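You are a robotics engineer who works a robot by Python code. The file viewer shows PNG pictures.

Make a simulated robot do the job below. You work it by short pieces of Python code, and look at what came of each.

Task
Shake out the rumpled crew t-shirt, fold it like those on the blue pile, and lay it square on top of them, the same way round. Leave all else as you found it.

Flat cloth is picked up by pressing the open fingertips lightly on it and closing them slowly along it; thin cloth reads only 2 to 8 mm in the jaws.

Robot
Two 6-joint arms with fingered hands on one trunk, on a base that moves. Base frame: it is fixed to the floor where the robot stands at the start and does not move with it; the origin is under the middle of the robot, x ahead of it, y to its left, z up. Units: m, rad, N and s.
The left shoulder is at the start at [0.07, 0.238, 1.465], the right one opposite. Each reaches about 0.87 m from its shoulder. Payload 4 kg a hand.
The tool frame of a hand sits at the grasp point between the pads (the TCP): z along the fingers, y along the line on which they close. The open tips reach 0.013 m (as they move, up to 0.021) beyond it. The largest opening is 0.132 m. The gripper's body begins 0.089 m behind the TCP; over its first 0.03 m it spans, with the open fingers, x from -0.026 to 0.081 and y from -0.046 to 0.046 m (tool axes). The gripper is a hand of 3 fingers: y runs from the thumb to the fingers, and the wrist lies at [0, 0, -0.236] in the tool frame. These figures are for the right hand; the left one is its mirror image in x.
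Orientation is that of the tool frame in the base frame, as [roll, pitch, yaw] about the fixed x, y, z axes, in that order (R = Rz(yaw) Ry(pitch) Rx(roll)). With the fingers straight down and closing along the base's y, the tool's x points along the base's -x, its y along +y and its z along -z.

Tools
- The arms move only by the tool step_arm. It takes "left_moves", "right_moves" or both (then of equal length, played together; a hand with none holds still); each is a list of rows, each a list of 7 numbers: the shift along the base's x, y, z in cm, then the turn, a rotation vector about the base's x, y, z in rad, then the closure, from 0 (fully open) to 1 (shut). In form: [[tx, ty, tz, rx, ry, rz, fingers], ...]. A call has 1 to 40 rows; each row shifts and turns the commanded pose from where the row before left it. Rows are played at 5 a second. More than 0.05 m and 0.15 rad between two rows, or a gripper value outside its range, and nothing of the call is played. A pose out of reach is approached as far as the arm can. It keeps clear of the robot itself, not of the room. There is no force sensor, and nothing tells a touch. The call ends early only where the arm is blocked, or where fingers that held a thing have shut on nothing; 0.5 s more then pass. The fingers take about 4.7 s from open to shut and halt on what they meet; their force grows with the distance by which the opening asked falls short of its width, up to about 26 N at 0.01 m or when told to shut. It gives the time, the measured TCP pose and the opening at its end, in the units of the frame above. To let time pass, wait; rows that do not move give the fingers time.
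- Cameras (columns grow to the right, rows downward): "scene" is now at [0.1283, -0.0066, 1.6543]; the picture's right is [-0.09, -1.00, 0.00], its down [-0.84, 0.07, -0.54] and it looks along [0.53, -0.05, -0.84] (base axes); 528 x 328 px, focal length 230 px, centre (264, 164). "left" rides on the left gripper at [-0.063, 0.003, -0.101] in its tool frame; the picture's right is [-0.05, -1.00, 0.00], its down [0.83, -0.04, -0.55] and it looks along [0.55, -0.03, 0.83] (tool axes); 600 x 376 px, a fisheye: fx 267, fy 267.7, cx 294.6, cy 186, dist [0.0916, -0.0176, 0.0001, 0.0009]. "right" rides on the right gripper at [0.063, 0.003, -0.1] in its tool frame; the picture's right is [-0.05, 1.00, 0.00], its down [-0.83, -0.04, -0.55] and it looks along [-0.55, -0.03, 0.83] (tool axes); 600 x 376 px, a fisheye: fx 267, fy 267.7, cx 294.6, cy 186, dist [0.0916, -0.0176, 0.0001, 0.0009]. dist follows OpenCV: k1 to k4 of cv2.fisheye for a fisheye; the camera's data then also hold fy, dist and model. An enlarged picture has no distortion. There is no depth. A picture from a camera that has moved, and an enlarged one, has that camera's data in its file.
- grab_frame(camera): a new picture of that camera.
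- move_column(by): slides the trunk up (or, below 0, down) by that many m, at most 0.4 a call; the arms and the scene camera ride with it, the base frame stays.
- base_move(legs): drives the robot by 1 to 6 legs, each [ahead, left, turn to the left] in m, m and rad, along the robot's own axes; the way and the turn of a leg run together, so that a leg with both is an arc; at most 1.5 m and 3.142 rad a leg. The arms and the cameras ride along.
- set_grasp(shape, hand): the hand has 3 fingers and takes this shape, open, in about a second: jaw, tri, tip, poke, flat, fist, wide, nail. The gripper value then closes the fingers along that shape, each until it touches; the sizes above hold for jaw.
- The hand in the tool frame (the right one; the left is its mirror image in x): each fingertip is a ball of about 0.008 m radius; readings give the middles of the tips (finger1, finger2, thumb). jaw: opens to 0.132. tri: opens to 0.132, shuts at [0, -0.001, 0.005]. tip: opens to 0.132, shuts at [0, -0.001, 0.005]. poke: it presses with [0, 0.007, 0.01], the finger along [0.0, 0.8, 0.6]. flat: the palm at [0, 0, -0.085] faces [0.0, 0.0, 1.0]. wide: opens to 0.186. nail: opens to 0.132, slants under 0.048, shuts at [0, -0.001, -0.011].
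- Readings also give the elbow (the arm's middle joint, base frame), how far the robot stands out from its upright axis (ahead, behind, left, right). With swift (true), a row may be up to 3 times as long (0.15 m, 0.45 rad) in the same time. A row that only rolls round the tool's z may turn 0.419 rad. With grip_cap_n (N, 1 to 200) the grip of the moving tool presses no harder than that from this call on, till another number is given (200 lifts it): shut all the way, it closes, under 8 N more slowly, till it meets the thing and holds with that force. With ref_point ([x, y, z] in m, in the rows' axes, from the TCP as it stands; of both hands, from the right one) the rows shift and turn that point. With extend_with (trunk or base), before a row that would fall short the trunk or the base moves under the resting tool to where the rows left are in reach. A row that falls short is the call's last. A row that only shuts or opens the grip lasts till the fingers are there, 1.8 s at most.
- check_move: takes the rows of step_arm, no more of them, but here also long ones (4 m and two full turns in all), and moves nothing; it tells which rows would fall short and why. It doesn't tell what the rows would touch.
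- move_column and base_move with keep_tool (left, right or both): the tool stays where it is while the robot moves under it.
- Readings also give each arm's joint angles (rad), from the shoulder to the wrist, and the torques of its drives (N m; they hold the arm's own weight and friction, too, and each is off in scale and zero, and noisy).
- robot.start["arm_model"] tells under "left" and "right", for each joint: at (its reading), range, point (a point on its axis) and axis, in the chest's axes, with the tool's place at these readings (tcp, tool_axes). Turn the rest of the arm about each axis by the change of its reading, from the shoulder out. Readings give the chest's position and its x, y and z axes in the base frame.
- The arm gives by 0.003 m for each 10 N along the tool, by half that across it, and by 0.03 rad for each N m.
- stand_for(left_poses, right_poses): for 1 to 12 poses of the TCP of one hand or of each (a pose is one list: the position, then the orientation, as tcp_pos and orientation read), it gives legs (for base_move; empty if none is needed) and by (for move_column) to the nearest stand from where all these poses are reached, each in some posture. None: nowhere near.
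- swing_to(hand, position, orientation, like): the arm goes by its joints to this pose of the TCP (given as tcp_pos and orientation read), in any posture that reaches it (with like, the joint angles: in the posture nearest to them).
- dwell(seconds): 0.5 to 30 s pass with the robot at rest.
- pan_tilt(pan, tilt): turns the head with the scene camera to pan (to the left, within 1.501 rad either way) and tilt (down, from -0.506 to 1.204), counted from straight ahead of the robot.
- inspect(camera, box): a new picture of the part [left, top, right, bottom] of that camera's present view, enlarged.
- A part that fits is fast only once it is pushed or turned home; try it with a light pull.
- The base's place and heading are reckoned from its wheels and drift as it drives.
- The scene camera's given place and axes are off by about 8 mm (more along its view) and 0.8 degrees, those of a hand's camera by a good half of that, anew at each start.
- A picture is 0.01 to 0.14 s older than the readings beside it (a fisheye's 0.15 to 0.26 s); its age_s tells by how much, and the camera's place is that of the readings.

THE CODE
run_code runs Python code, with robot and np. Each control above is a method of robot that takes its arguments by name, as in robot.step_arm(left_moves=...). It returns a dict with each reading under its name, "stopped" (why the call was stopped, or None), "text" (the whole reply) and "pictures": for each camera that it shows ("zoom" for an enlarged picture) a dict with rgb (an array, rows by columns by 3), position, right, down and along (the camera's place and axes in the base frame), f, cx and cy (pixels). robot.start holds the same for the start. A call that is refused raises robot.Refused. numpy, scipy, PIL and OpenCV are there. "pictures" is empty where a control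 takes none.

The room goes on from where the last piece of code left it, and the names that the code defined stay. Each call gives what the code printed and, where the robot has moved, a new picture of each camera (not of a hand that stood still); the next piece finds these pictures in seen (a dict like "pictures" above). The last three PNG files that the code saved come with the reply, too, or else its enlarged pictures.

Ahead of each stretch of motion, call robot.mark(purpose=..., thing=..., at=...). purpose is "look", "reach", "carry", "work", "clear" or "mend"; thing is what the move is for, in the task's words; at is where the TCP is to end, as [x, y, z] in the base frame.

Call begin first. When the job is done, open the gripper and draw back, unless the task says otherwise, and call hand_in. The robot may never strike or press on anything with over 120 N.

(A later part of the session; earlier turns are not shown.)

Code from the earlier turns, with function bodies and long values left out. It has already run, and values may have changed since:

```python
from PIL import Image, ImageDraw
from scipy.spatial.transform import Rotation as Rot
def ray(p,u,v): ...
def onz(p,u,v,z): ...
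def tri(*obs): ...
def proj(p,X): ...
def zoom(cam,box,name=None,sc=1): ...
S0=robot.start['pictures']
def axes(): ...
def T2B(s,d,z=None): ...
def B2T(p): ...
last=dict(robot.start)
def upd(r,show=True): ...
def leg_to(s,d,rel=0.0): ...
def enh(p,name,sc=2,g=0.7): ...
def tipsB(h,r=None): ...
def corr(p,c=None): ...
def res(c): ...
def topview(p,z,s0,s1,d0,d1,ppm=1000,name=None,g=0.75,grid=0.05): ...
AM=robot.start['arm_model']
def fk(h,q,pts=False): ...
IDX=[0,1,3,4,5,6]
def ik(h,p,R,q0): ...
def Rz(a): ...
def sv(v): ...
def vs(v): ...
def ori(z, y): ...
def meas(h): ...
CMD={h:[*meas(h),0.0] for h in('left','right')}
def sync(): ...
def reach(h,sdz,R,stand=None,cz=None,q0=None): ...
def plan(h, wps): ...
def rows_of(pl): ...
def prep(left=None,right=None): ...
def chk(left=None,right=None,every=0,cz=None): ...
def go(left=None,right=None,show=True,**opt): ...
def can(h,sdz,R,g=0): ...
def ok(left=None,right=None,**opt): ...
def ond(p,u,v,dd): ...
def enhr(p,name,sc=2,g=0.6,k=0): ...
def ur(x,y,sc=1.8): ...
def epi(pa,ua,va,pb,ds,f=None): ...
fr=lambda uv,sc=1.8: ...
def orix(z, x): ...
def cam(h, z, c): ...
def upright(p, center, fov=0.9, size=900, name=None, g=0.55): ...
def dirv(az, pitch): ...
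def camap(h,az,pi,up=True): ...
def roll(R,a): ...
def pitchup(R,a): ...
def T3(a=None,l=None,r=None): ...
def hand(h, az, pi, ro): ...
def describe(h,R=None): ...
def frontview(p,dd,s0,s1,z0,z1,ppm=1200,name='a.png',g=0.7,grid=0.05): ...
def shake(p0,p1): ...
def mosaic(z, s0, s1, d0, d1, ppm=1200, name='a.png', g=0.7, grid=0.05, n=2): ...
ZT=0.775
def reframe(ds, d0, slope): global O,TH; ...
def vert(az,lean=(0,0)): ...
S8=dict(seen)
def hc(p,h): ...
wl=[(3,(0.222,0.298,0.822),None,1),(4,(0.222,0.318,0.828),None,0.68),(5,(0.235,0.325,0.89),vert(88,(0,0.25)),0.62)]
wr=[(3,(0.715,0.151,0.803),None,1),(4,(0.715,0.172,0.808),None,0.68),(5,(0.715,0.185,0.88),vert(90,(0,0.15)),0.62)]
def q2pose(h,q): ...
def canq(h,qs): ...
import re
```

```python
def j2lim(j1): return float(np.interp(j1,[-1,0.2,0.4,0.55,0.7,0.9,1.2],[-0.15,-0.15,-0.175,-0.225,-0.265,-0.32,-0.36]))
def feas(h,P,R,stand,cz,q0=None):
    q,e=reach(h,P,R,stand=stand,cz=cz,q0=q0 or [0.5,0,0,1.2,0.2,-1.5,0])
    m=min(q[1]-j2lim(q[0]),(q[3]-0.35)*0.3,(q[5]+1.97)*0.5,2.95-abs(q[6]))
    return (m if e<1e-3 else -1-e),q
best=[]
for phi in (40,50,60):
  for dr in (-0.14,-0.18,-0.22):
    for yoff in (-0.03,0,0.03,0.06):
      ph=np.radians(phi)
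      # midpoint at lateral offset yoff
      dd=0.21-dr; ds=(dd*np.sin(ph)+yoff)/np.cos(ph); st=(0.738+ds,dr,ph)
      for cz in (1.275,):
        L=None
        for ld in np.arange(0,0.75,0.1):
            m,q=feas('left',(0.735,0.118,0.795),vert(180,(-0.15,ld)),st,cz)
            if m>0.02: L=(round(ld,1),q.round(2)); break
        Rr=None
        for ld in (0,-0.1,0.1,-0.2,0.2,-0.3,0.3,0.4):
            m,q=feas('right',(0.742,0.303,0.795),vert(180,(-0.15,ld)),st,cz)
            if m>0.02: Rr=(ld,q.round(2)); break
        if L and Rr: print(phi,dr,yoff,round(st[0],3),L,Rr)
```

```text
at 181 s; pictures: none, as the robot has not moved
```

```python
print(vs(vert(180)[:,1]))
for phi,dr in ((40,-0.18),(50,-0.14),(50,-0.18)):
    ph=np.radians(phi); dd=0.21-dr
    for yoff in (0,0.04):
        ds=(dd*np.sin(ph)+yoff)/np.cos(ph); st=(0.738+ds,dr,ph)
        print(phi,dr,yoff,np.round(st,3))
        for ld in (0.2,0.5): print('   L',ld,feas('left',(0.735,0.118,0.795),vert(180,(-0.15,ld)),st,1.275))
        for ld in (0,-0.2): print('   R',ld,feas('right',(0.742,0.303,0.795),vert(180,(-0.15,ld)),st,1.275))
```

```text
[-1.  0.  0.]
40 -0.18 0 [ 1.065 -0.18   0.698]
   L 0.2 (-1.0452477444622819, array([-0.0068, -0.4014,  0.    ,  1.788 , -0.2214, -1.5964,  0.8019]))
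   L 0.5 (-1.0281094930366323, array([-0.2014, -0.4014,  0.    ,  1.931 , -0.0419, -1.3326,  0.7198]))
   R 0 (np.float64(-0.10334651463702732), array([ 0.5093, -0.3148,  0.    ,  1.1462, -0.1743, -1.5654, -0.7392]))
   R -0.2 (np.float64(0.022120140619466377), array([ 0.6403, -0.227 ,  0.    ,  0.9489,  0.0629, -1.6258, -0.716 ]))
40 -0.18 0.04 [ 1.117 -0.18   0.698]
   L 0.2 (-1.0133105043186421, array([ 0.0458, -0.4014,  0.    ,  1.7505, -0.3358, -1.5622,  0.8175]))
   L 0.5 (np.float64(-0.23373663821046972), array([-0.1281, -0.3837,  0.    ,  1.8949, -0.1443, -1.3288,  0.7743]))
   R 0 (np.float64(-0.07926760445705566), array([ 0.6979, -0.3437,  0.    ,  0.82  , -0.1711, -1.4312, -0.6479]))
   R -0.2 (np.float64(0.04034203553010634), array([ 0.8967, -0.262 ,  0.    ,  0.4845,  0.0841, -1.406 , -0.665 ]))
50 -0.14 0 [ 1.155 -0.14   0.873]
   L 0.2 (-1.0195339043652343, array([ 0.1107, -0.4014,  0.    ,  1.662 , -0.2773, -1.5622,  0.6796]))
   L 0.5 (np.float64(-0.24403328375174185), array([-0.0553, -0.394 ,  0.    ,  1.8122, -0.0997, -1.3625,  0.6304]))
   R 0 (np.float64(-0.04906981125227833), array([ 0.5829, -0.2829,  0.    ,  1.0395, -0.157 , -1.5147, -0.5554]))
   R -0.2 (np.float64(0.06844713709354236), array([ 0.6963, -0.1956,  0.    ,  0.8625,  0.095 , -1.5528, -0.5592]))
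50 -0.14 0.04 [ 1.217 -0.14   0.873]
   L 0.2 (np.float64(-0.1668161538427698), array([ 0.2273, -0.3202,  0.    ,  1.5509, -0.2653, -1.5422,  0.7238]))
   L 0.5 (np.float64(-0.05821629096672132), array([ 0.1024, -0.2082,  0.    ,  1.6804,  0.059 , -1.3837,  0.7099]))
   R 0 (np.float64(0.024967327060586925), array([ 0.9258, -0.297 ,  0.    ,  0.4332, -0.115 , -1.2501, -0.4408]))
   R -0.2 (-1.0100115005959351, array([ 1.0617, -0.2282,  0.    ,  0.1875,  0.1399, -1.1936, -0.5301]))
50 -0.18 0 [ 1.203 -0.18   0.873]
   L 0.2 (np.float64(-0.23733249624778743), array([ 0.2855, -0.398 ,  0.    ,  1.435 , -0.3436, -1.4915,  0.7675]))
   L 0.5 (np.float64(-0.16105666087242373), array([ 0.1504, -0.3111,  0.    ,  1.5914, -0.0456, -1.3411,  0.7153]))
   R 0 (np.float64(-0.0002865232995514999), array([ 0.9822, -0.2272,  0.    ,  0.349 , -0.0552, -1.2155, -0.5003]))
   R -0.2 (-1.01368449360238, array([ 1.07  , -0.1647,  0.    ,  0.1875,  0.1737, -1.198 , -0.5935]))
50 -0.18 0.04 [ 1.265 -0.18   0.873]
   L 0.2 (np.float64(-0.06639282705968666), array([ 0.441 , -0.2551,  0.    ,  1.2615, -0.1957, -1.4713,  0.791 ]))
   L 0.5 (np.float64(-0.0028047755564304666), array([ 0.3028, -0.1656,  0.    ,  1.4254,  0.095 , -1.3229,  0.7425]))
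   R 0 (-1.0357585716109656, array([ 1.0678, -0.2664,  0.    ,  0.1875, -0.0642, -1.0172, -0.4489]))
   R -0.2 (-1.0491347813813745, array([ 1.0753, -0.2139,  0.    ,  0.1875,  0.147 , -1.073 , -0.5412]))
at 181 s; pictures: none, as the robot has not moved
```

```python
lp0=hc(S0['left'],'left'); sc0=corr(S0['scene'])
X,e=tri((lp0,305,154),(sc0,240,305)); print(X,e)
X2,e=tri((lp0,375,158),(sc0,286,301)); print(X2,e)
zb_=(X[2]+X2[2])/2-0.01
for uv in [(305,207),(361,207),(280,140),(395,140),(335,132),(279,225),(385,225)]: print(uv,onz(lp0,*uv,zb_))
# column edges higher up
for uv in [(310,370),(400,370),(325,370),(378,370)]:
    o,d=ray(lp0,*uv); print(uv,[ (o+d*(x-o[0])/d[0]).round(3) for x in(0.0,-0.05)])
def hts(p,uvs,z): return [B2T(onz(p,*uv,z)) for uv in uvs]
print(hts(corr(S8['scene']),[(172,226),(195,244),(482,240)],0.0))
```

```text
[0.1403 0.1124 0.2491] [0.0036, 0.0036]
[ 0.1404 -0.1295  0.2507] [0.0044, 0.0044]
(305, 207) [-0.0903  0.0902  0.2399]
(361, 207) [-0.0808 -0.1301  0.2399]
(280, 140) [0.184  0.1942 0.2399]
(395, 140) [ 0.2106 -0.1943  0.2399]
(335, 132) [0.2228 0.0169 0.2399]
(279, 225) [-0.1888  0.1881  0.2399]
(385, 225) [-0.173  -0.2558  0.2399]
(310, 370) [array([0.   , 0.112, 0.867]), array([-0.05 ,  0.106,  0.851])]
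(400, 370) [array([ 0.   , -0.072,  0.879]), array([-0.05 , -0.095,  0.864])]
(325, 370) [array([0.   , 0.082, 0.867]), array([-0.05 ,  0.074,  0.851])]
(378, 370) [array([ 0.   , -0.025,  0.874]), array([-0.05 , -0.043,  0.859])]
[array([-0.1048,  0.1359,  0.    ]), array([0.0571, 0.0287, 0.    ]), array([ 1.8211,  0.0711, -0.    ])]
at 181 s; pictures: none, as the robot has not moved
```

```python
import time; t0=time.time()
def stand_of(mid,phi,dr,yoff):
    ph=np.radians(phi); ds=((mid[1]-dr)*np.sin(ph)+yoff)/np.cos(ph); return (mid[0]+ds,dr,ph)
for cz in (1.19,1.24):
 for phi,dr in ((50,-0.12),(50,-0.16),(55,-0.11),(55,-0.14),(60,-0.10)):
  for yoff in (0,0.03,0.06):
    st=stand_of((0.738,0.21),phi,dr,yoff)
    L=None
    for ld in np.arange(0.1,0.75,0.1):
        m,q=feas('left',(0.735,0.118,0.795),vert(0,(-0.05,ld)),st,cz,[0.5,0,0,1.2,0.2,-1.5,-2.4])
        if m>0.015: L=(round(ld,1),q.round(2)); break
    Rr=None
    for ld in (0,-0.1,0.1,-0.2,0.2,-0.3,0.3,-0.4):
        m,q=feas('right',(0.742,0.303,0.795),vert(0,(-0.05,ld)),st,cz,[0.5,0,0,1.2,0.2,-1.5,2.4])
        if m>0.015: Rr=(ld,q.round(2)); break
    if L and Rr: print(cz,phi,dr,yoff,round(st[0],3),L,Rr)
print(time.time()-t0)
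```

```text
1.19 50 -0.12 0.06 1.225 (np.float64(0.5), array([ 0.2 , -0.12,  0.  ,  1.86,  0.2 , -1.72, -2.37])) (-0.1, array([ 1.08, -0.33,  0.  ,  0.42, -0.04, -1.52,  2.74]))
1.19 55 -0.11 0.03 1.247 (np.float64(0.6), array([ 0.25, -0.13,  0.  ,  1.76,  0.28, -1.65, -2.44])) (0, array([ 0.97, -0.31,  0.  ,  0.63, -0.16, -1.58,  2.78]))
1.19 60 -0.1 0 1.275 (np.float64(0.7), array([ 0.32, -0.13,  0.  ,  1.63,  0.36, -1.58, -2.51])) (0, array([ 1.  , -0.25,  0.  ,  0.6 , -0.12, -1.56,  2.83]))
1.24 60 -0.1 0 1.275 (np.float64(0.7), array([ 0.29, -0.12,  0.  ,  1.51,  0.38, -1.44, -2.57])) (0.1, array([ 1.  , -0.28,  0.  ,  0.41, -0.23, -1.36,  2.88]))
8.621230125427246
at 181 s; pictures: none, as the robot has not moved
```

```python
def rv(a,t):
    K=np.array([[0,-a[2],a[1]],[a[2],0,-a[0]],[-a[1],a[0],0]]); return np.eye(3)+np.sin(t)*K+(1-np.cos(t))*K@K
_M={h:(np.array(AM[h]['point']),np.array([np.array(a)/max(np.linalg.norm(a),1e-9) for a in AM[h]['axis']]),np.array(AM[h]['at']),np.array(AM[h]['tcp']),np.array(AM[h]['tool_axes']).T) for h in AM if h in('left','right')}
def fkj(h,q):
    Pn,Ax,at,tcp,TA=_M[h]; R=np.eye(3);t=np.zeros(3);ps=[];ax=[]
    for i in IDX:
        ps.append(R@Pn[i]+t); ax.append(R@Ax[i]); Ri=rv(Ax[i],q[i]-at[i]); t=t+R@(Pn[i]-Ri@Pn[i]); R=R@Ri
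    p=R@tcp+t; ps=np.array(ps); ax=np.array(ax)
    return p,R@TA,np.r_[np.cross(ax,p-ps).T,ax.T]
def ik(h,p,R,q0):
    q=np.array(q0,float).copy(); q[3]=max(q[3],0.6)
    for it in range(30):
        a,b,J=fkj(h,q); E=R@b.T; w=Rot.from_matrix(E).as_rotvec(); e=np.r_[p-a,0.2*w]; J=J*np.array([1,1,1,.2,.2,.2])[:,None]
        n=np.linalg.norm(e)
        if n<2e-5: break
        dq=np.linalg.solve(J.T@J+(1e-5+0.02*n*n)*np.eye(6),J.T@e); dq*=min(1,0.4/np.abs(dq).max()); q[IDX]+=dq; q[3]=max(q[3],0.21)
    rg=np.array(AM[h]['range']); over=np.maximum(0,np.maximum(rg[:,0]-q,q-rg[:,1])).max()
    return q,float(n+0.2*over)
def margin(h,P,R,stand,cz,q0):
    q,e=reach(h,P,R,stand=stand,cz=cz,q0=q0)
    return min(q[1]-j2lim(q[0]),(q[3]-0.35)*0.15,(q[5]+1.99)*0.3,(2.98-abs(q[6]))*0.5)-5*max(0,e-1e-4),q
from scipy.optimize import minimize
def opt_pick(PL,PR,az,ls,j7s,dmax=-0.10,czmin=1.17,want=0.035):
    def ev(x):
        st=(x[0],x[1],x[2]); 
        return margin('left',PL,vert(az,(ls,x[4])),st,x[3],[0.4,-0.1,0,1.5,0.2,-1.6,j7s[0]]),margin('right',PR,vert(az,(ls,x[5])),st,x[3],[0.9,-0.2,0,0.8,0,-1.6,j7s[1]])
    def cost(x):
        (a,_),(b,_)=ev(x)
        return x[4]**2+x[5]**2+300*(max(0,want-a)**2+max(0,want-b)**2)*10+1e3*(max(0,x[1]-dmax)**2+max(0,czmin-x[3])**2)
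    st=stand_of(((PL[0]+PR[0])/2,(PL[1]+PR[1])/2),55,-0.11,0.03)
    r=minimize(cost,[st[0],st[1],st[2],1.19,0.5,-0.05],method='Nelder-Mead',options=dict(maxfev=700,initial_simplex=np.array([st[0],st[1],st[2],1.19,0.5,-0.05])+np.r_[np.zeros((1,6)),np.diag([.03,-.02,.08,.03,.1,-.1])]))
    (a,qa),(b,qb)=ev(r.x); print(r.x.round(3),'phi',round(np.degrees(r.x[2]),1),'\n  L',round(a,3),qa.round(2),'\n  R',round(b,3),qb.round(2)); return r.x
t0=time.time()
xa=opt_pick((0.735,0.112,0.795),(0.742,0.310,0.795),0,-0.1,(-2.4,2.6))
xb=opt_pick((0.19,0.135,0.80),(0.195,0.325,0.80),180,0.0,(0.7,-0.5))
print(time.time()-t0)
```

```text
[ 1.255 -0.098  0.936  1.169  0.454 -0.104] phi 53.6 
  L 0.035 [ 0.27 -0.12  0.    1.84  0.16 -1.78 -2.41] 
  R 0.034 [ 1.03 -0.3   0.    0.58 -0.02 -1.58  2.77]
[ 0.65  -0.097  0.876  1.169  0.626 -0.184] phi 50.2 
  L 0.035 [ 0.13 -0.12  0.    2.    0.31 -1.75  0.81] 
  R 0.035 [ 0.99 -0.3   0.    0.67  0.   -1.76 -0.44]
4.782927989959717
at 181 s; pictures: none, as the robot has not moved
```

```python
def best_lean(h,P,az,st,cz,l0,q0,want=0.03):
    def cost(x):
        m,q=margin(h,P,vert(az,x),st,cz,q0); a=np.arctan(x)-np.arctan(l0)
        return a@a+3000*max(0,want-m)**2
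    r=min((minimize(cost,x0,method='Nelder-Mead',options=dict(maxfev=150,initial_simplex=np.array(x0)+np.array([[0,0],[-.2,0],[0,.2]]))) for x0 in (l0,(-0.6,1.0 if h=='left' else -0.3))),key=lambda r:r.fun)
    m,q=margin(h,P,vert(az,r.x),st,cz,q0); return r.x.round(2),round(m,3),q.round(2)
st=(1.255,-0.10,0.936)
for cz in (1.17,1.2):
  for ds,z in [(0,0.795),(0.0,0.9),(0.0,1.02),(0.05,1.02),(0.10,1.02),(0.05,0.93),(-0.05,0.82)]:
    print(cz,ds,z,best_lean('left',(0.735+ds,0.112,z),0,st,cz,(-0.1,0.45),[0.4,-0.1,0,1.5,0.2,-1.6,-2.4]),best_lean('right',(0.742+ds,0.31,z),0,st,cz,(-0.1,-0.1),[0.9,-0.2,0,0.8,0,-1.6,2.6]))
```

```text
1.17 0 0.795 (array([-0.1 ,  0.45]), np.float64(0.03), array([ 0.28, -0.13,  0.  ,  1.83,  0.15, -1.78, -2.42])) (array([-0.1, -0.1]), np.float64(0.033), array([ 1.04, -0.3 ,  0.  ,  0.57, -0.02, -1.57,  2.77]))
1.17 0.0 0.9 (array([-0.15,  0.69]), np.float64(0.03), array([ 0.35, -0.05,  0.  ,  2.04,  0.36, -1.89, -2.26])) (array([-0.1, -0.1]), np.float64(0.03), array([ 1.11, -0.32,  0.  ,  0.76, -0.01, -1.84,  2.79]))
1.17 0.0 1.02 (array([-0.08,  1.09]), np.float64(0.03), array([ 0.54,  0.18,  0.  ,  2.11,  0.83, -1.89, -1.94])) (array([-0.68, -0.14]), np.float64(0.029), array([ 0.91, -0.29,  0.  ,  1.46,  0.19, -1.89,  2.84]))
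1.17 0.05 1.02 (array([-0.04,  1.26]), np.float64(0.03), array([ 0.44,  0.11,  0.  ,  2.27,  0.82, -1.89, -1.9 ])) (array([-0.96, -0.16]), np.float64(0.029), array([ 0.7 , -0.24,  0.  ,  1.81,  0.3 , -1.89,  2.86]))
1.17 0.1 1.02 (array([-0. ,  1.5]), np.float64(0.03), array([ 0.31, -0.01,  0.  ,  2.42,  0.77, -1.89, -1.93])) (array([-1.16, -0.15]), np.float64(0.029), array([ 0.56, -0.14,  0.  ,  2.05,  0.44, -1.89,  2.91]))
1.17 0.05 0.93 (array([-0.13,  0.94]), np.float64(0.03), array([ 0.25, -0.09,  0.  ,  2.24,  0.45, -1.89, -2.19])) (array([-0.61, -0.21]), np.float64(0.029), array([ 0.67, -0.23,  0.  ,  1.61,  0.26, -1.89,  2.81]))
1.17 -0.05 0.82 (array([-0.1 ,  0.45]), np.float64(0.06), array([ 0.43, -0.02,  0.  ,  1.7 ,  0.27, -1.79, -2.38])) (array([-0.3 , -0.08]), np.float64(0.03), array([ 1.07, -0.31,  0.  ,  0.55,  0.03, -1.41,  2.78]))
1.2 0 0.795 (array([-0.1 ,  0.45]), np.float64(0.032), array([ 0.24, -0.12,  0.  ,  1.78,  0.16, -1.69, -2.43])) (array([-0.13, -0.09]), np.float64(0.03), array([ 0.99, -0.3 ,  0.  ,  0.55, -0.03, -1.48,  2.76]))
1.2 0.0 0.9 (array([-0.15,  0.57]), np.float64(0.03), array([ 0.33, -0.11,  0.  ,  1.99,  0.22, -1.89, -2.34])) (array([-0.1 , -0.11]), np.float64(0.03), array([ 1.08, -0.31,  0.  ,  0.73, -0.01, -1.77,  2.78]))
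1.2 0.0 1.02 (array([-0.09,  1.  ]), np.float64(0.03), array([ 0.49,  0.14,  0.  ,  2.1 ,  0.74, -1.89, -2.01])) (array([-0.56, -0.15]), np.float64(0.029), array([ 0.91, -0.29,  0.  ,  1.38,  0.16, -1.89,  2.83]))
1.2 0.05 1.02 (array([-0.06,  1.16]), np.float64(0.03), array([ 0.37,  0.06,  0.  ,  2.26,  0.73, -1.89, -1.99])) (array([-0.84, -0.18]), np.float64(0.029), array([ 0.68, -0.23,  0.  ,  1.76,  0.3 , -1.89,  2.85]))
1.2 0.1 1.02 (array([-0.03,  1.38]), np.float64(0.03), array([ 0.23, -0.08,  0.  ,  2.41,  0.66, -1.89, -2.04])) (array([-1.02, -0.11]), np.float64(0.029), array([ 0.52, -0.18,  0.  ,  2.03,  0.34, -1.89,  2.81]))
1.2 0.05 0.93 (array([-0.1 ,  0.82]), np.float64(0.03), array([ 0.23, -0.12,  0.  ,  2.18,  0.38, -1.89, -2.26])) (array([-0.49, -0.22]), np.float64(0.029), array([ 0.68, -0.23,  0.  ,  1.51,  0.22, -1.89,  2.78]))
1.2 -0.05 0.82 (array([-0.1 ,  0.45]), np.float64(0.084), array([ 0.39, -0.02,  0.  ,  1.66,  0.26, -1.71, -2.4 ])) (array([-0.33, -0.08]), np.float64(0.03), array([ 1.02, -0.31,  0.  ,  0.55,  0.04, -1.32,  2.76]))
at 181 s; pictures: none, as the robot has not moved
```

```python
def jpath(h,q1,n,g,k=4):
    q0=np.array(last[h+'_joint angles']); off=B2T(CMD[h][0])-q2pose(h,q0)[0]; w=[]; g0=CMD[h][2]
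    ks=np.round(np.linspace(0,n,k+1)).astype(int)
    for a,b in zip(ks[:-1],ks[1:]):
        t=b/n; P,R=q2pose(h,q0+(np.array(q1)-q0)*t); w.append((int(b-a),tuple(P+off*(1-t)),R,g0+(g-g0)*t))
    return w
st=(1.255,-0.10,0.936)
mL,qL=margin('left',(0.735,0.112,0.88),vert(0,(-0.15,0.55)),st,1.2,[0.4,-0.1,0,1.5,0.2,-1.6,-2.4])
mR,qR=margin('right',(0.742,0.31,0.88),vert(0,(-0.12,-0.11)),st,1.2,[0.9,-0.2,0,0.8,0,-1.6,2.6]); print(mL,qL,mR,qR)
wl=jpath('left',qL,22,0.62); wr=jpath('right',qR,22,0.62)
print([np.round(w[1],3) for w in wl],[np.round(w[1],3) for w in wr])
pls,kw=prep(wl,wr); print([np.linalg.norm(np.array(v)[:,3:6],axis=1).max() for v in kw.values()])
robot.mark(purpose='reach',thing='hem of the crew t-shirt',at=list(T2B(0.735,0.112,0.795)))
if ok(wl,wr):
    go(wl,wr)
    upd(robot.base_move(legs=[leg_to(*st)])); sync()
```

```text
0.04219203103858683 [ 0.3044 -0.1209  0.      1.9618  0.2    -1.8461 -2.365 ] 0.027747651076865554 [ 1.0314 -0.3098  0.      0.7492 -0.0121 -1.732   2.7736]
[array([0.265, 0.297, 0.901]), array([0.286, 0.267, 0.914]), array([0.304, 0.232, 0.93 ]), array([0.321, 0.183, 0.954])] [array([0.662, 0.234, 0.887]), array([0.609, 0.265, 0.902]), array([0.553, 0.286, 0.923]), array([0.485, 0.295, 0.953])]
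[np.float64(0.11088962175865376), np.float64(0.12309679505343904)]
t 186.3 stopped None
left sdz [0.3218 0.1829 0.9543] gap 0.0492 q [0.3, -0.124, 0.0, 1.976, 0.201, -1.857, -2.363]
right sdz [0.4853 0.296  0.9526] gap 0.0485 q [1.025, -0.314, 0.0, 0.766, -0.021, -1.744, 2.777]
robot sd [ 0.4572 -0.3664] rel head -0.004 chest z 1.2753
left err [ 0.0005 -0.0005  0.0007] 0.004
right err [ 0.0002  0.0011 -0.0007] 0.007
t 191.1 stopped None
left sdz [0.7331 0.1217 0.9542] gap 0.0492 q [0.302, -0.122, 0.0, 1.974, 0.201, -1.857, -2.361]
right sdz [0.7408 0.3202 0.9528] gap 0.0485 q [1.025, -0.311, 0.0, 0.766, -0.014, -1.742, 2.773]
robot sd [ 1.2545 -0.0964] rel head 0.924 chest z 1.2753
at 191 s; pictures: scene, right, left
```

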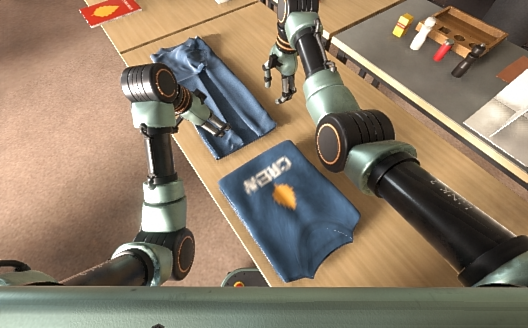

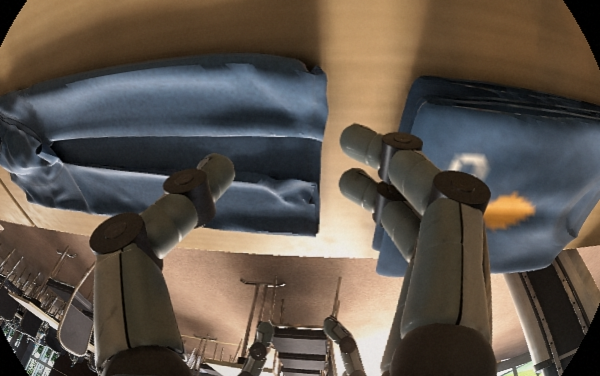

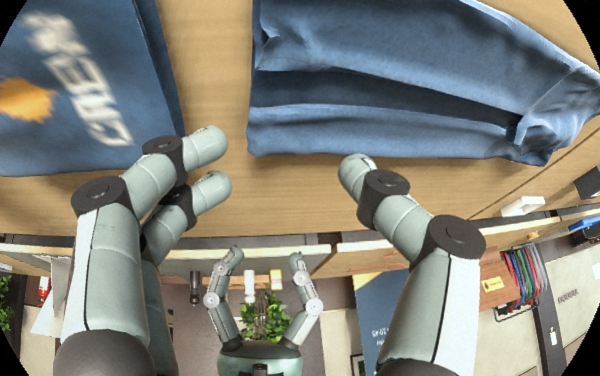

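```python
S9=dict(seen)
mosaic(ZT,-0.05,1.35,-0.08,0.5,850,'a.png');
zp=zoom('scene',[255,205,375,287]); enh(zp,'b.png',2,0.6)
zs=zoom('scene',[140,25,290,165]); enh(zs,'c.png',2,0.6)
```

```text
at 191 s; pictures: a.png, b.png, c.png
```

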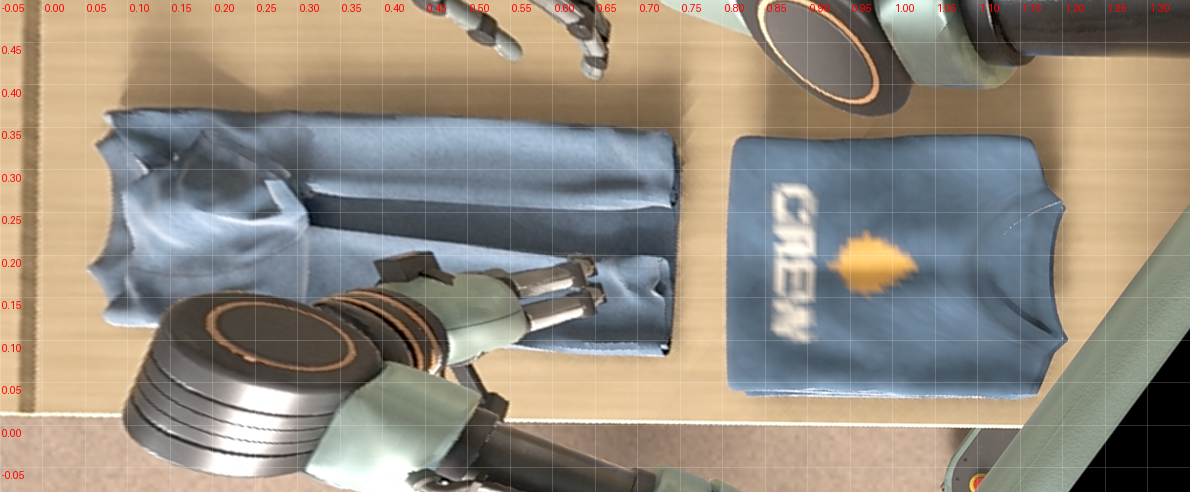

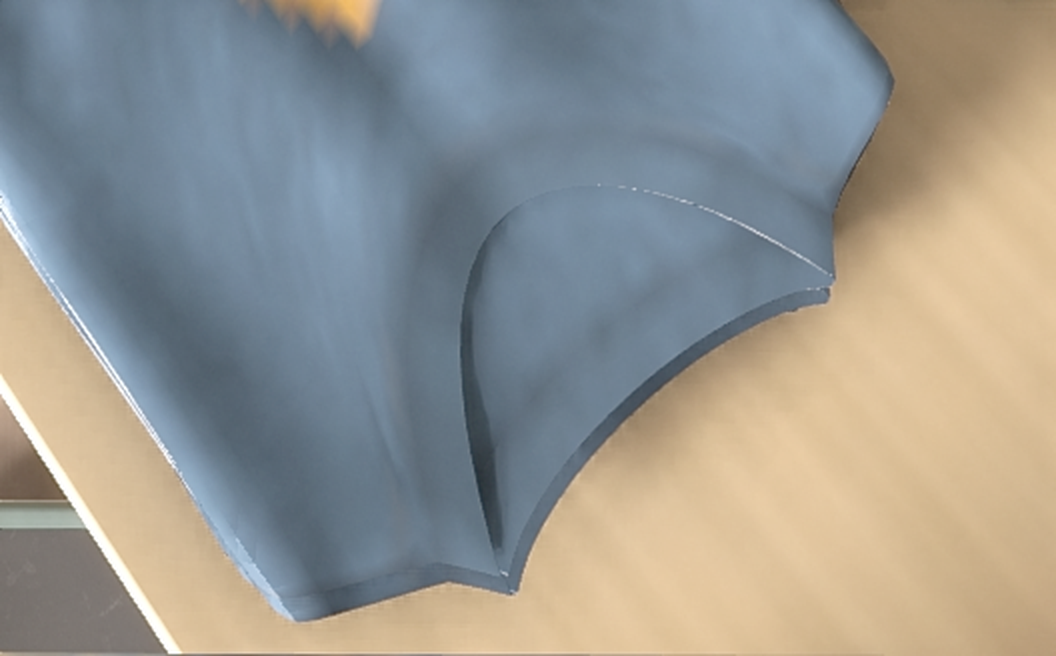

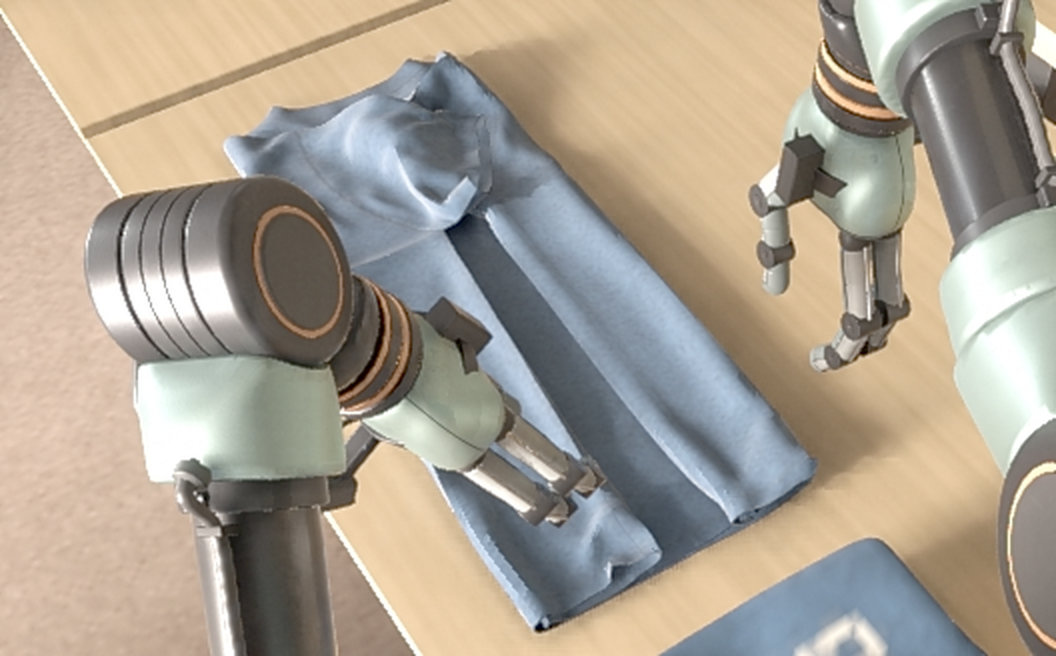

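```python
reframe(-0.002,0.012,-0.0136)
upd(robot.move_column(by=-0.075)); sync()
def fresh(c): return robot.grab_frame(camera=c)['pictures'][c]
S10={c:fresh(c) for c in('left','right','scene')}
topview(hc(S10['left'],'left'),0.785,0.62,0.9,0.02,0.40,2400,'a.png',g=0.6,grid=0.02)
topview(hc(S10['right'],'right'),0.785,0.62,0.9,0.02,0.40,2400,'b.png',g=0.6,grid=0.02)
mosaic(0.785,0.62,0.9,0.02,0.40,2400,'c.png',grid=0.02,n=1);
```

```text
t 192.5 stopped None
left sdz [0.7342 0.1204 0.8803] gap 0.0492 q [0.304, -0.122, 0.0, 1.974, 0.202, -1.857, -2.36]
right sdz [0.7391 0.3187 0.8788] gap 0.0485 q [1.026, -0.312, 0.0, 0.766, -0.014, -1.742, 2.775]
robot sd [ 1.2579 -0.0912] rel head 0.937 chest z 1.2006
at 193 s; pictures: scene, right, left, a.png, b.png, c.png
```

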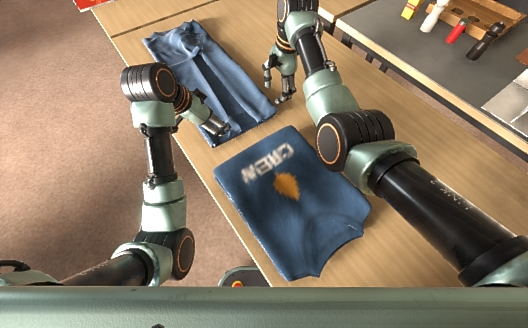

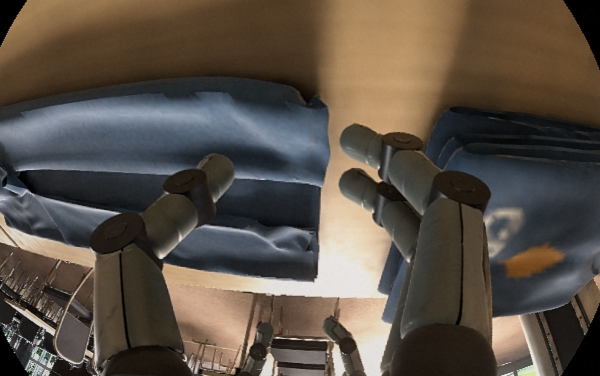

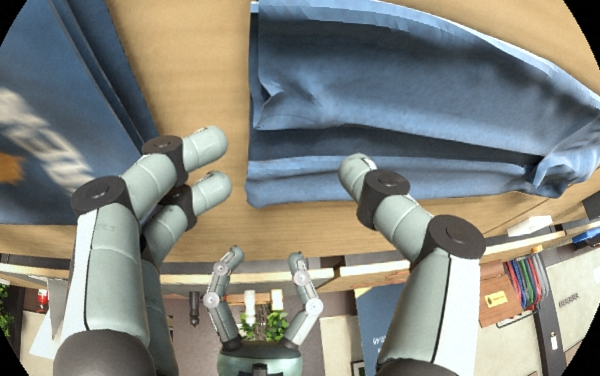

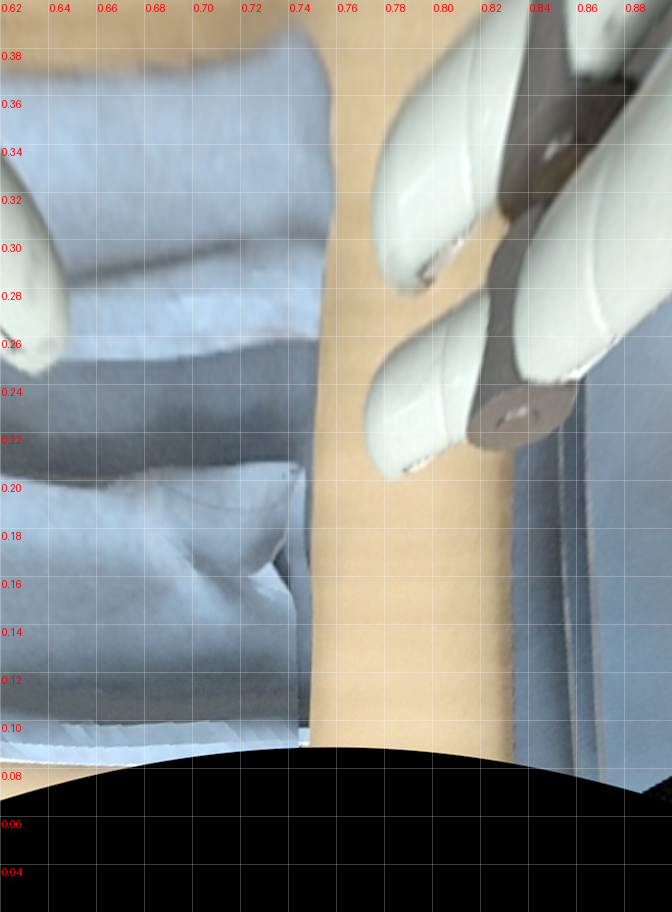

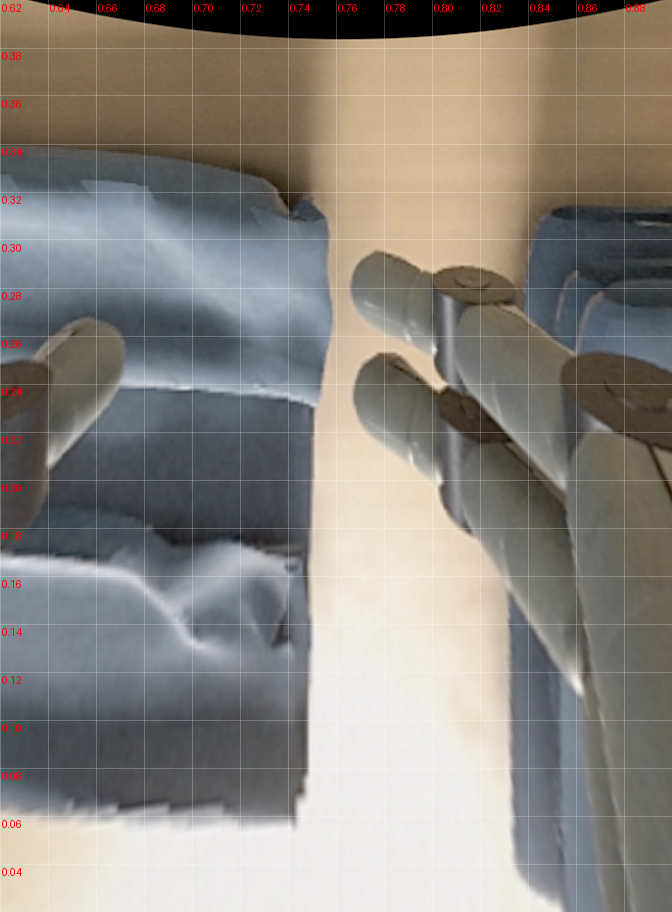

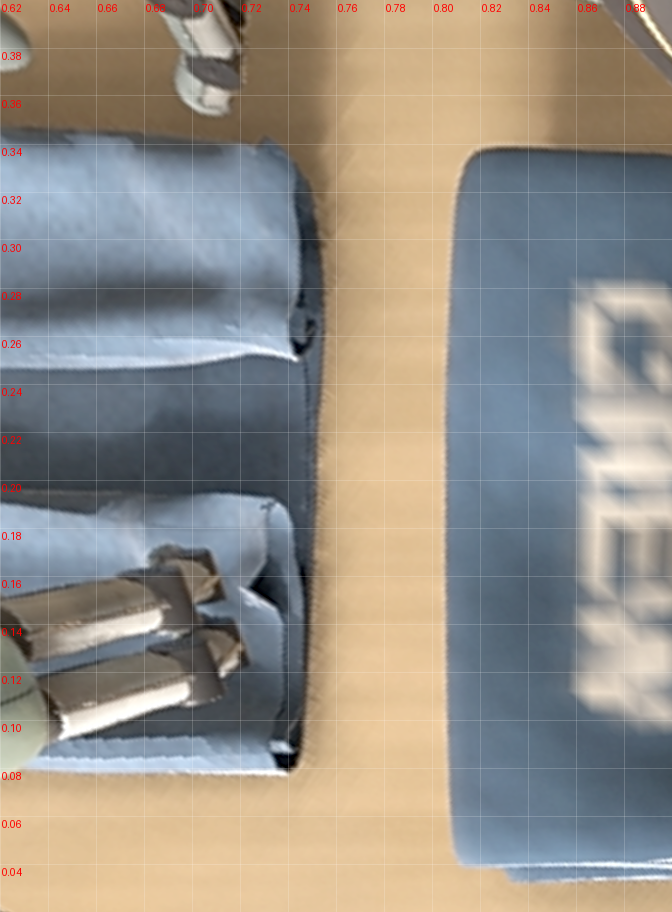

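```python
mosaic(0.785,0.0,1.3,-0.05,0.5,1000,'a.png',n=3)
enh(fresh('left'),'l.png'); enh(fresh('right'),'r.png')
upd(last)
```

```text
t 192.5 stopped None
left sdz [0.7342 0.1204 0.8803] gap 0.0492 q [0.304, -0.122, 0.0, 1.974, 0.202, -1.857, -2.36]
right sdz [0.7391 0.3187 0.8788] gap 0.0485 q [1.026, -0.312, 0.0, 0.766, -0.014, -1.742, 2.775]
robot sd [ 1.2579 -0.0912] rel head 0.937 chest z 1.2006
at 193 s; pictures: a.png, l.png, r.png
```

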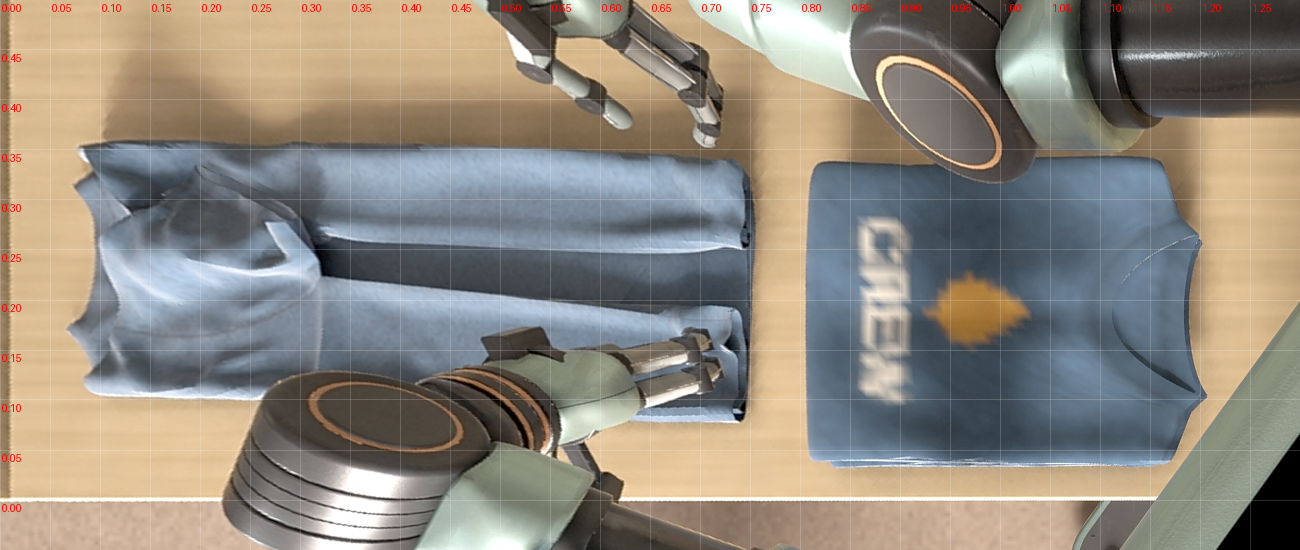

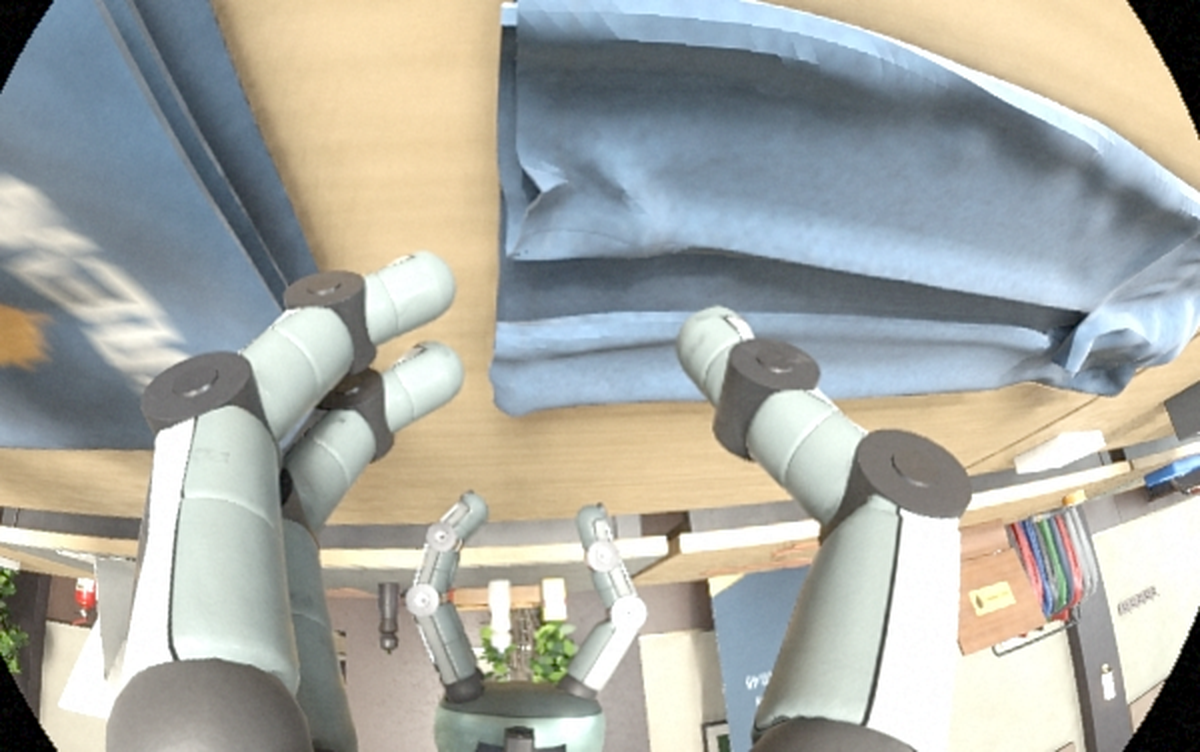

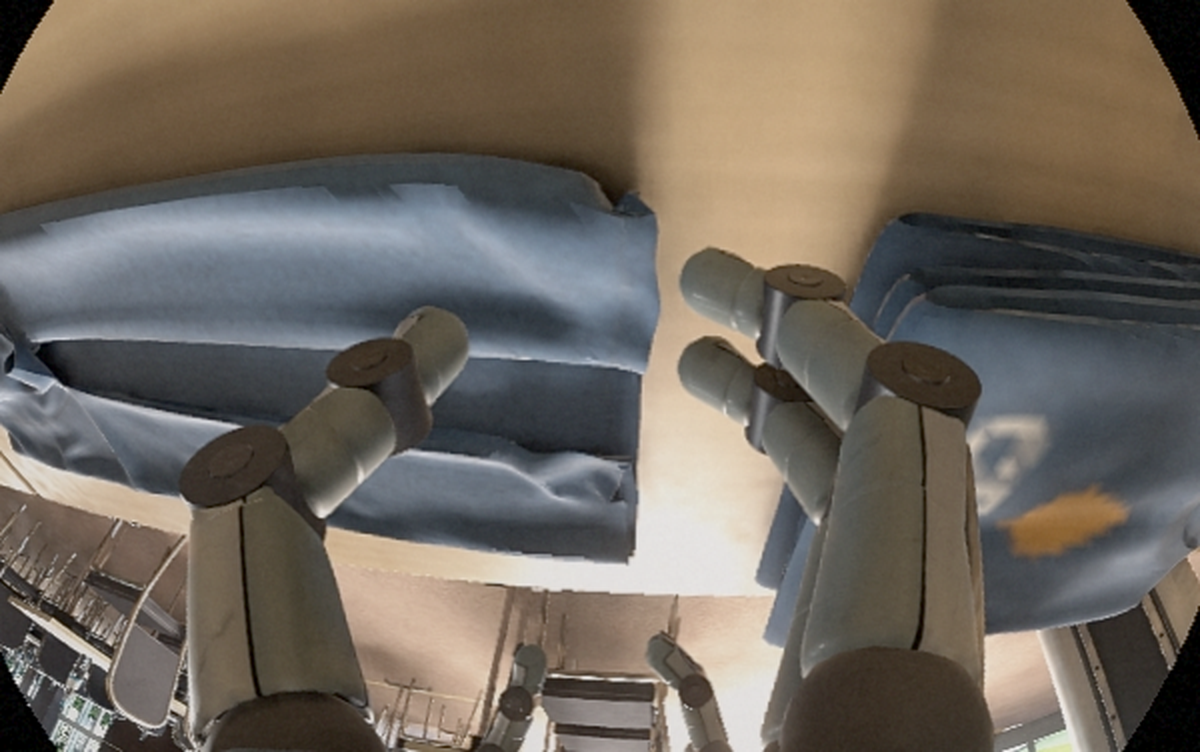

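```python
pl=hc(fresh('left'),'left'); pr=hc(fresh('right'),'right')
a=topview(pl,0.78,0.6,0.9,0.0,0.42,1800,'l.png',grid=0.02)
b=topview(pr,0.78,0.6,0.9,0.0,0.42,1800,'r.png',grid=0.02)
im=Image.new('RGB',(1090,756)); im.paste(Image.open('l.png'),(0,0)); im.paste(Image.open('r.png'),(548,0)); im.save('a.png')
import os; os.remove('l.png'); os.remove('r.png')
for h in CMD: print(h,[B2T(x) for x in tipsB(h)])
```

```text
left [array([0.7658, 0.1151, 0.8658]), array([0.7663, 0.1352, 0.8784]), array([0.6993, 0.1204, 0.8804])]
right [array([0.7697, 0.33  , 0.8683]), array([0.7711, 0.3056, 0.8717]), array([0.705 , 0.3189, 0.879 ])]
at 193 s; pictures: a.png
```

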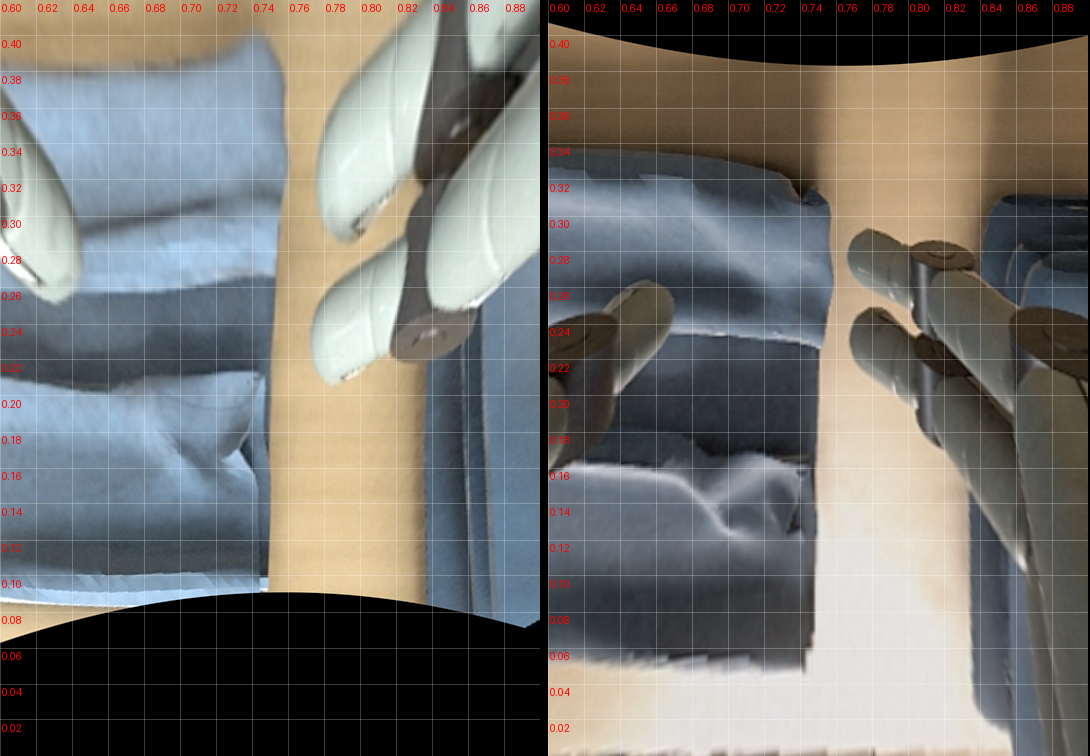

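```python
RL=vert(0,(-0.08,0.45)); RR=vert(0,(-0.12,-0.09))
for h,R_,z in(('left',RL,0.798),('right',RR,0.795)):
    R0=meas(h)[1]; P0=meas(h)[0]
    print(h,[ (vs(R_@R0.T@(t-P0))+[0,0,z]).round(4) for t in tipsB(h)])
Lw=[(4,(0.738,0.114,0.815),RL,0.62),(3,(0.738,0.115,0.798),RL,0.62)]
Rw=[(4,(0.744,0.300,0.813),RR,0.62),(3,(0.744,0.298,0.795),RR,0.62)]
chk(Lw,Rw)
st=(1.2579,-0.0912,0.937)
print(margin('left',(0.728,0.115,0.798),RL,st,1.2006,last['left_joint angles']),margin('right',(0.734,0.298,0.795),RR,st,1.2006,last['right_joint angles']))
```

```text
left [array([ 0.0321, -0.0074,  0.7854]), array([0.0327, 0.0137, 0.7964]), array([-0.0348,  0.001 ,  0.7965])]
right [array([0.0306, 0.0114, 0.7846]), array([ 0.032 , -0.013 ,  0.7875]), array([-0.0341,  0.0003,  0.7953])]
left 7 max step 2.15 0.024
   7 [0.738 0.115 0.798] [ 0.24 -0.11  0.    1.8   0.18 -1.72 -2.43] 0.0
  worst 0.0 max dq 0.03
right 7 max step 2.24 0.006
   7 [0.744 0.298 0.795] [ 0.92 -0.33  0.    0.68 -0.07 -1.55  2.77] 0.0
  worst 0.0 max dq 0.05
right hand would fall short: row 4 (row 4: the arm would meet the robot's body; short by 0.008 m and 0.0 rad; the last pose is in reach with the trunk moved by 0.05 m; with extend_with the robot looks for a place from which the rows are in reach)
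left fingertips at the last pose, as now bent (base frame): [[0.844, -0.624, 0.785], [0.864, -0.616, 0.795], [0.83, -0.558, 0.795]]
right fingertips at the last pose, as now bent (base frame): [[1.036, -0.562, 0.783], [1.014, -0.571, 0.786], [1.004, -0.504, 0.794]]
(np.float64(0.08201810139768834), array([ 0.2693, -0.0766,  0.    ,  1.7543,  0.2161, -1.7037, -2.4197])) (np.float64(0.008704324901575522), array([ 1.0443, -0.3305,  0.    ,  0.4456, -0.0388, -1.4341,  2.7988]))
at 193 s; pictures: scene
```

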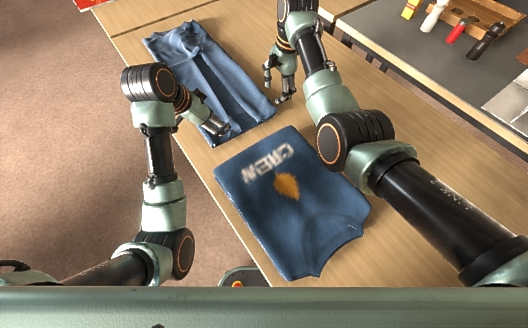

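```python
for ls,ld in [(-0.12,-0.13),(-0.12,-0.17),(-0.16,-0.12),(-0.16,-0.16),(-0.2,-0.12),(-0.1,-0.2)]:
    RR=vert(0,(ls,ld))
    Rw=[(4,(0.744,0.304,0.813),RR,0.62),(3,(0.744,0.302,0.796),RR,0.62),(9,(0.733,0.302,0.796),RR,1.0)]
    print(ls,ld,ok(None,Rw),[np.round(margin('right',(s_,0.302,0.796),RR,st,1.2006,last['right_joint angles'])[0],3) for s_ in (0.744,0.733)],reach('right',(0.733,0.302,0.796),RR)[0].round(2))
```

```text
-0.12 -0.13 True [np.float64(0.023), np.float64(-0.013)] [ 1.05 -0.31  0.    0.44  0.01 -1.45  2.78]
-0.12 -0.17 True [np.float64(0.02), np.float64(-0.227)] [ 1.11 -0.29  0.    0.34  0.07 -1.42  2.77]
-0.16 -0.12 True [np.float64(0.008), np.float64(0.021)] [ 0.96 -0.31  0.    0.61 -0.01 -1.49  2.77]
-0.16 -0.16 True [np.float64(0.029), np.float64(0.017)] [ 0.99 -0.3   0.    0.55  0.04 -1.48  2.76]
right hand would fall short: row 5, 6 (row 5: the arm would meet the robot's body; short by 0.007 m and 0.0 rad; another posture of the arm reaches the last pose; with extend_with the robot looks for a place from which the rows are in reach)
right fingertips at the last pose, as now bent (base frame): [[1.035, -0.55, 0.781], [1.013, -0.559, 0.785], [1.005, -0.492, 0.798]]
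-0.2 -0.12 False [np.float64(-0.004), np.float64(0.01)] [ 0.9  -0.31  0.    0.71 -0.01 -1.5   2.76]
right hand would fall short: row 16 (row 16: the arm is stretched; short by 0.003 m and 0.0 rad; the last pose is in reach with the trunk moved by -0.05 m; with extend_with the robot looks for a place from which the rows are in reach)
right fingertips at the last pose, as now bent (base frame): [[1.035, -0.551, 0.784], [1.013, -0.56, 0.789], [1.004, -0.492, 0.794]]
-0.1 -0.2 False [np.float64(-0.013), np.float64(-0.396)] [ 1.24 -0.28  0.    0.21  0.13 -1.32  2.75]
at 193 s; pictures: scene
```

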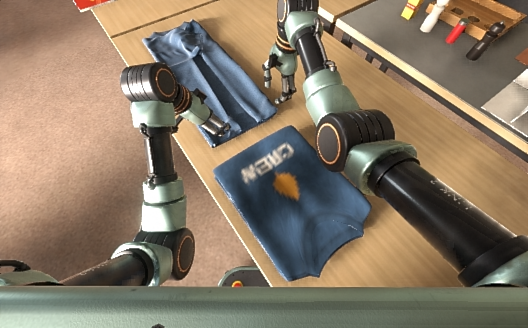

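```python
RR=vert(0,(-0.15,-0.14))
Lw=[(4,(0.738,0.114,0.815),RL,0.62),(3,(0.738,0.115,0.797),RL,0.62)]
Rw=[(4,(0.744,0.302,0.813),RR,0.62),(3,(0.744,0.300,0.795),RR,0.62)]
if ok(Lw,Rw):
    robot.mark(purpose='reach',thing='hem corners of the crew t-shirt',at=list(T2B(0.738,0.115,0.797)))
    r=go(Lw,Rw)
    for h in CMD: print(h,[B2T(x) for x in tipsB(h)])
```

```text
t 194.4 stopped None
left sdz [0.739  0.1143 0.8007] gap 0.0496 q [0.239, -0.106, 0.0, 1.806, 0.194, -1.73, -2.423]
right sdz [0.7455 0.3003 0.7996] gap 0.0492 q [0.897, -0.316, 0.0, 0.737, -0.021, -1.569, 2.759]
robot sd [ 1.258  -0.0912] rel head 0.937 chest z 1.2009
left err [ 0.001  -0.0007  0.0037] 0.008
right err [0.0015 0.0003 0.0046] 0.01
left [array([0.7704, 0.1056, 0.7901]), array([0.7717, 0.1279, 0.7993]), array([0.7042, 0.1153, 0.7989])]
right [array([0.7759, 0.311 , 0.7888]), array([0.7772, 0.2869, 0.7917]), array([0.7114, 0.3007, 0.8008])]
at 194 s; pictures: scene, right, left
```

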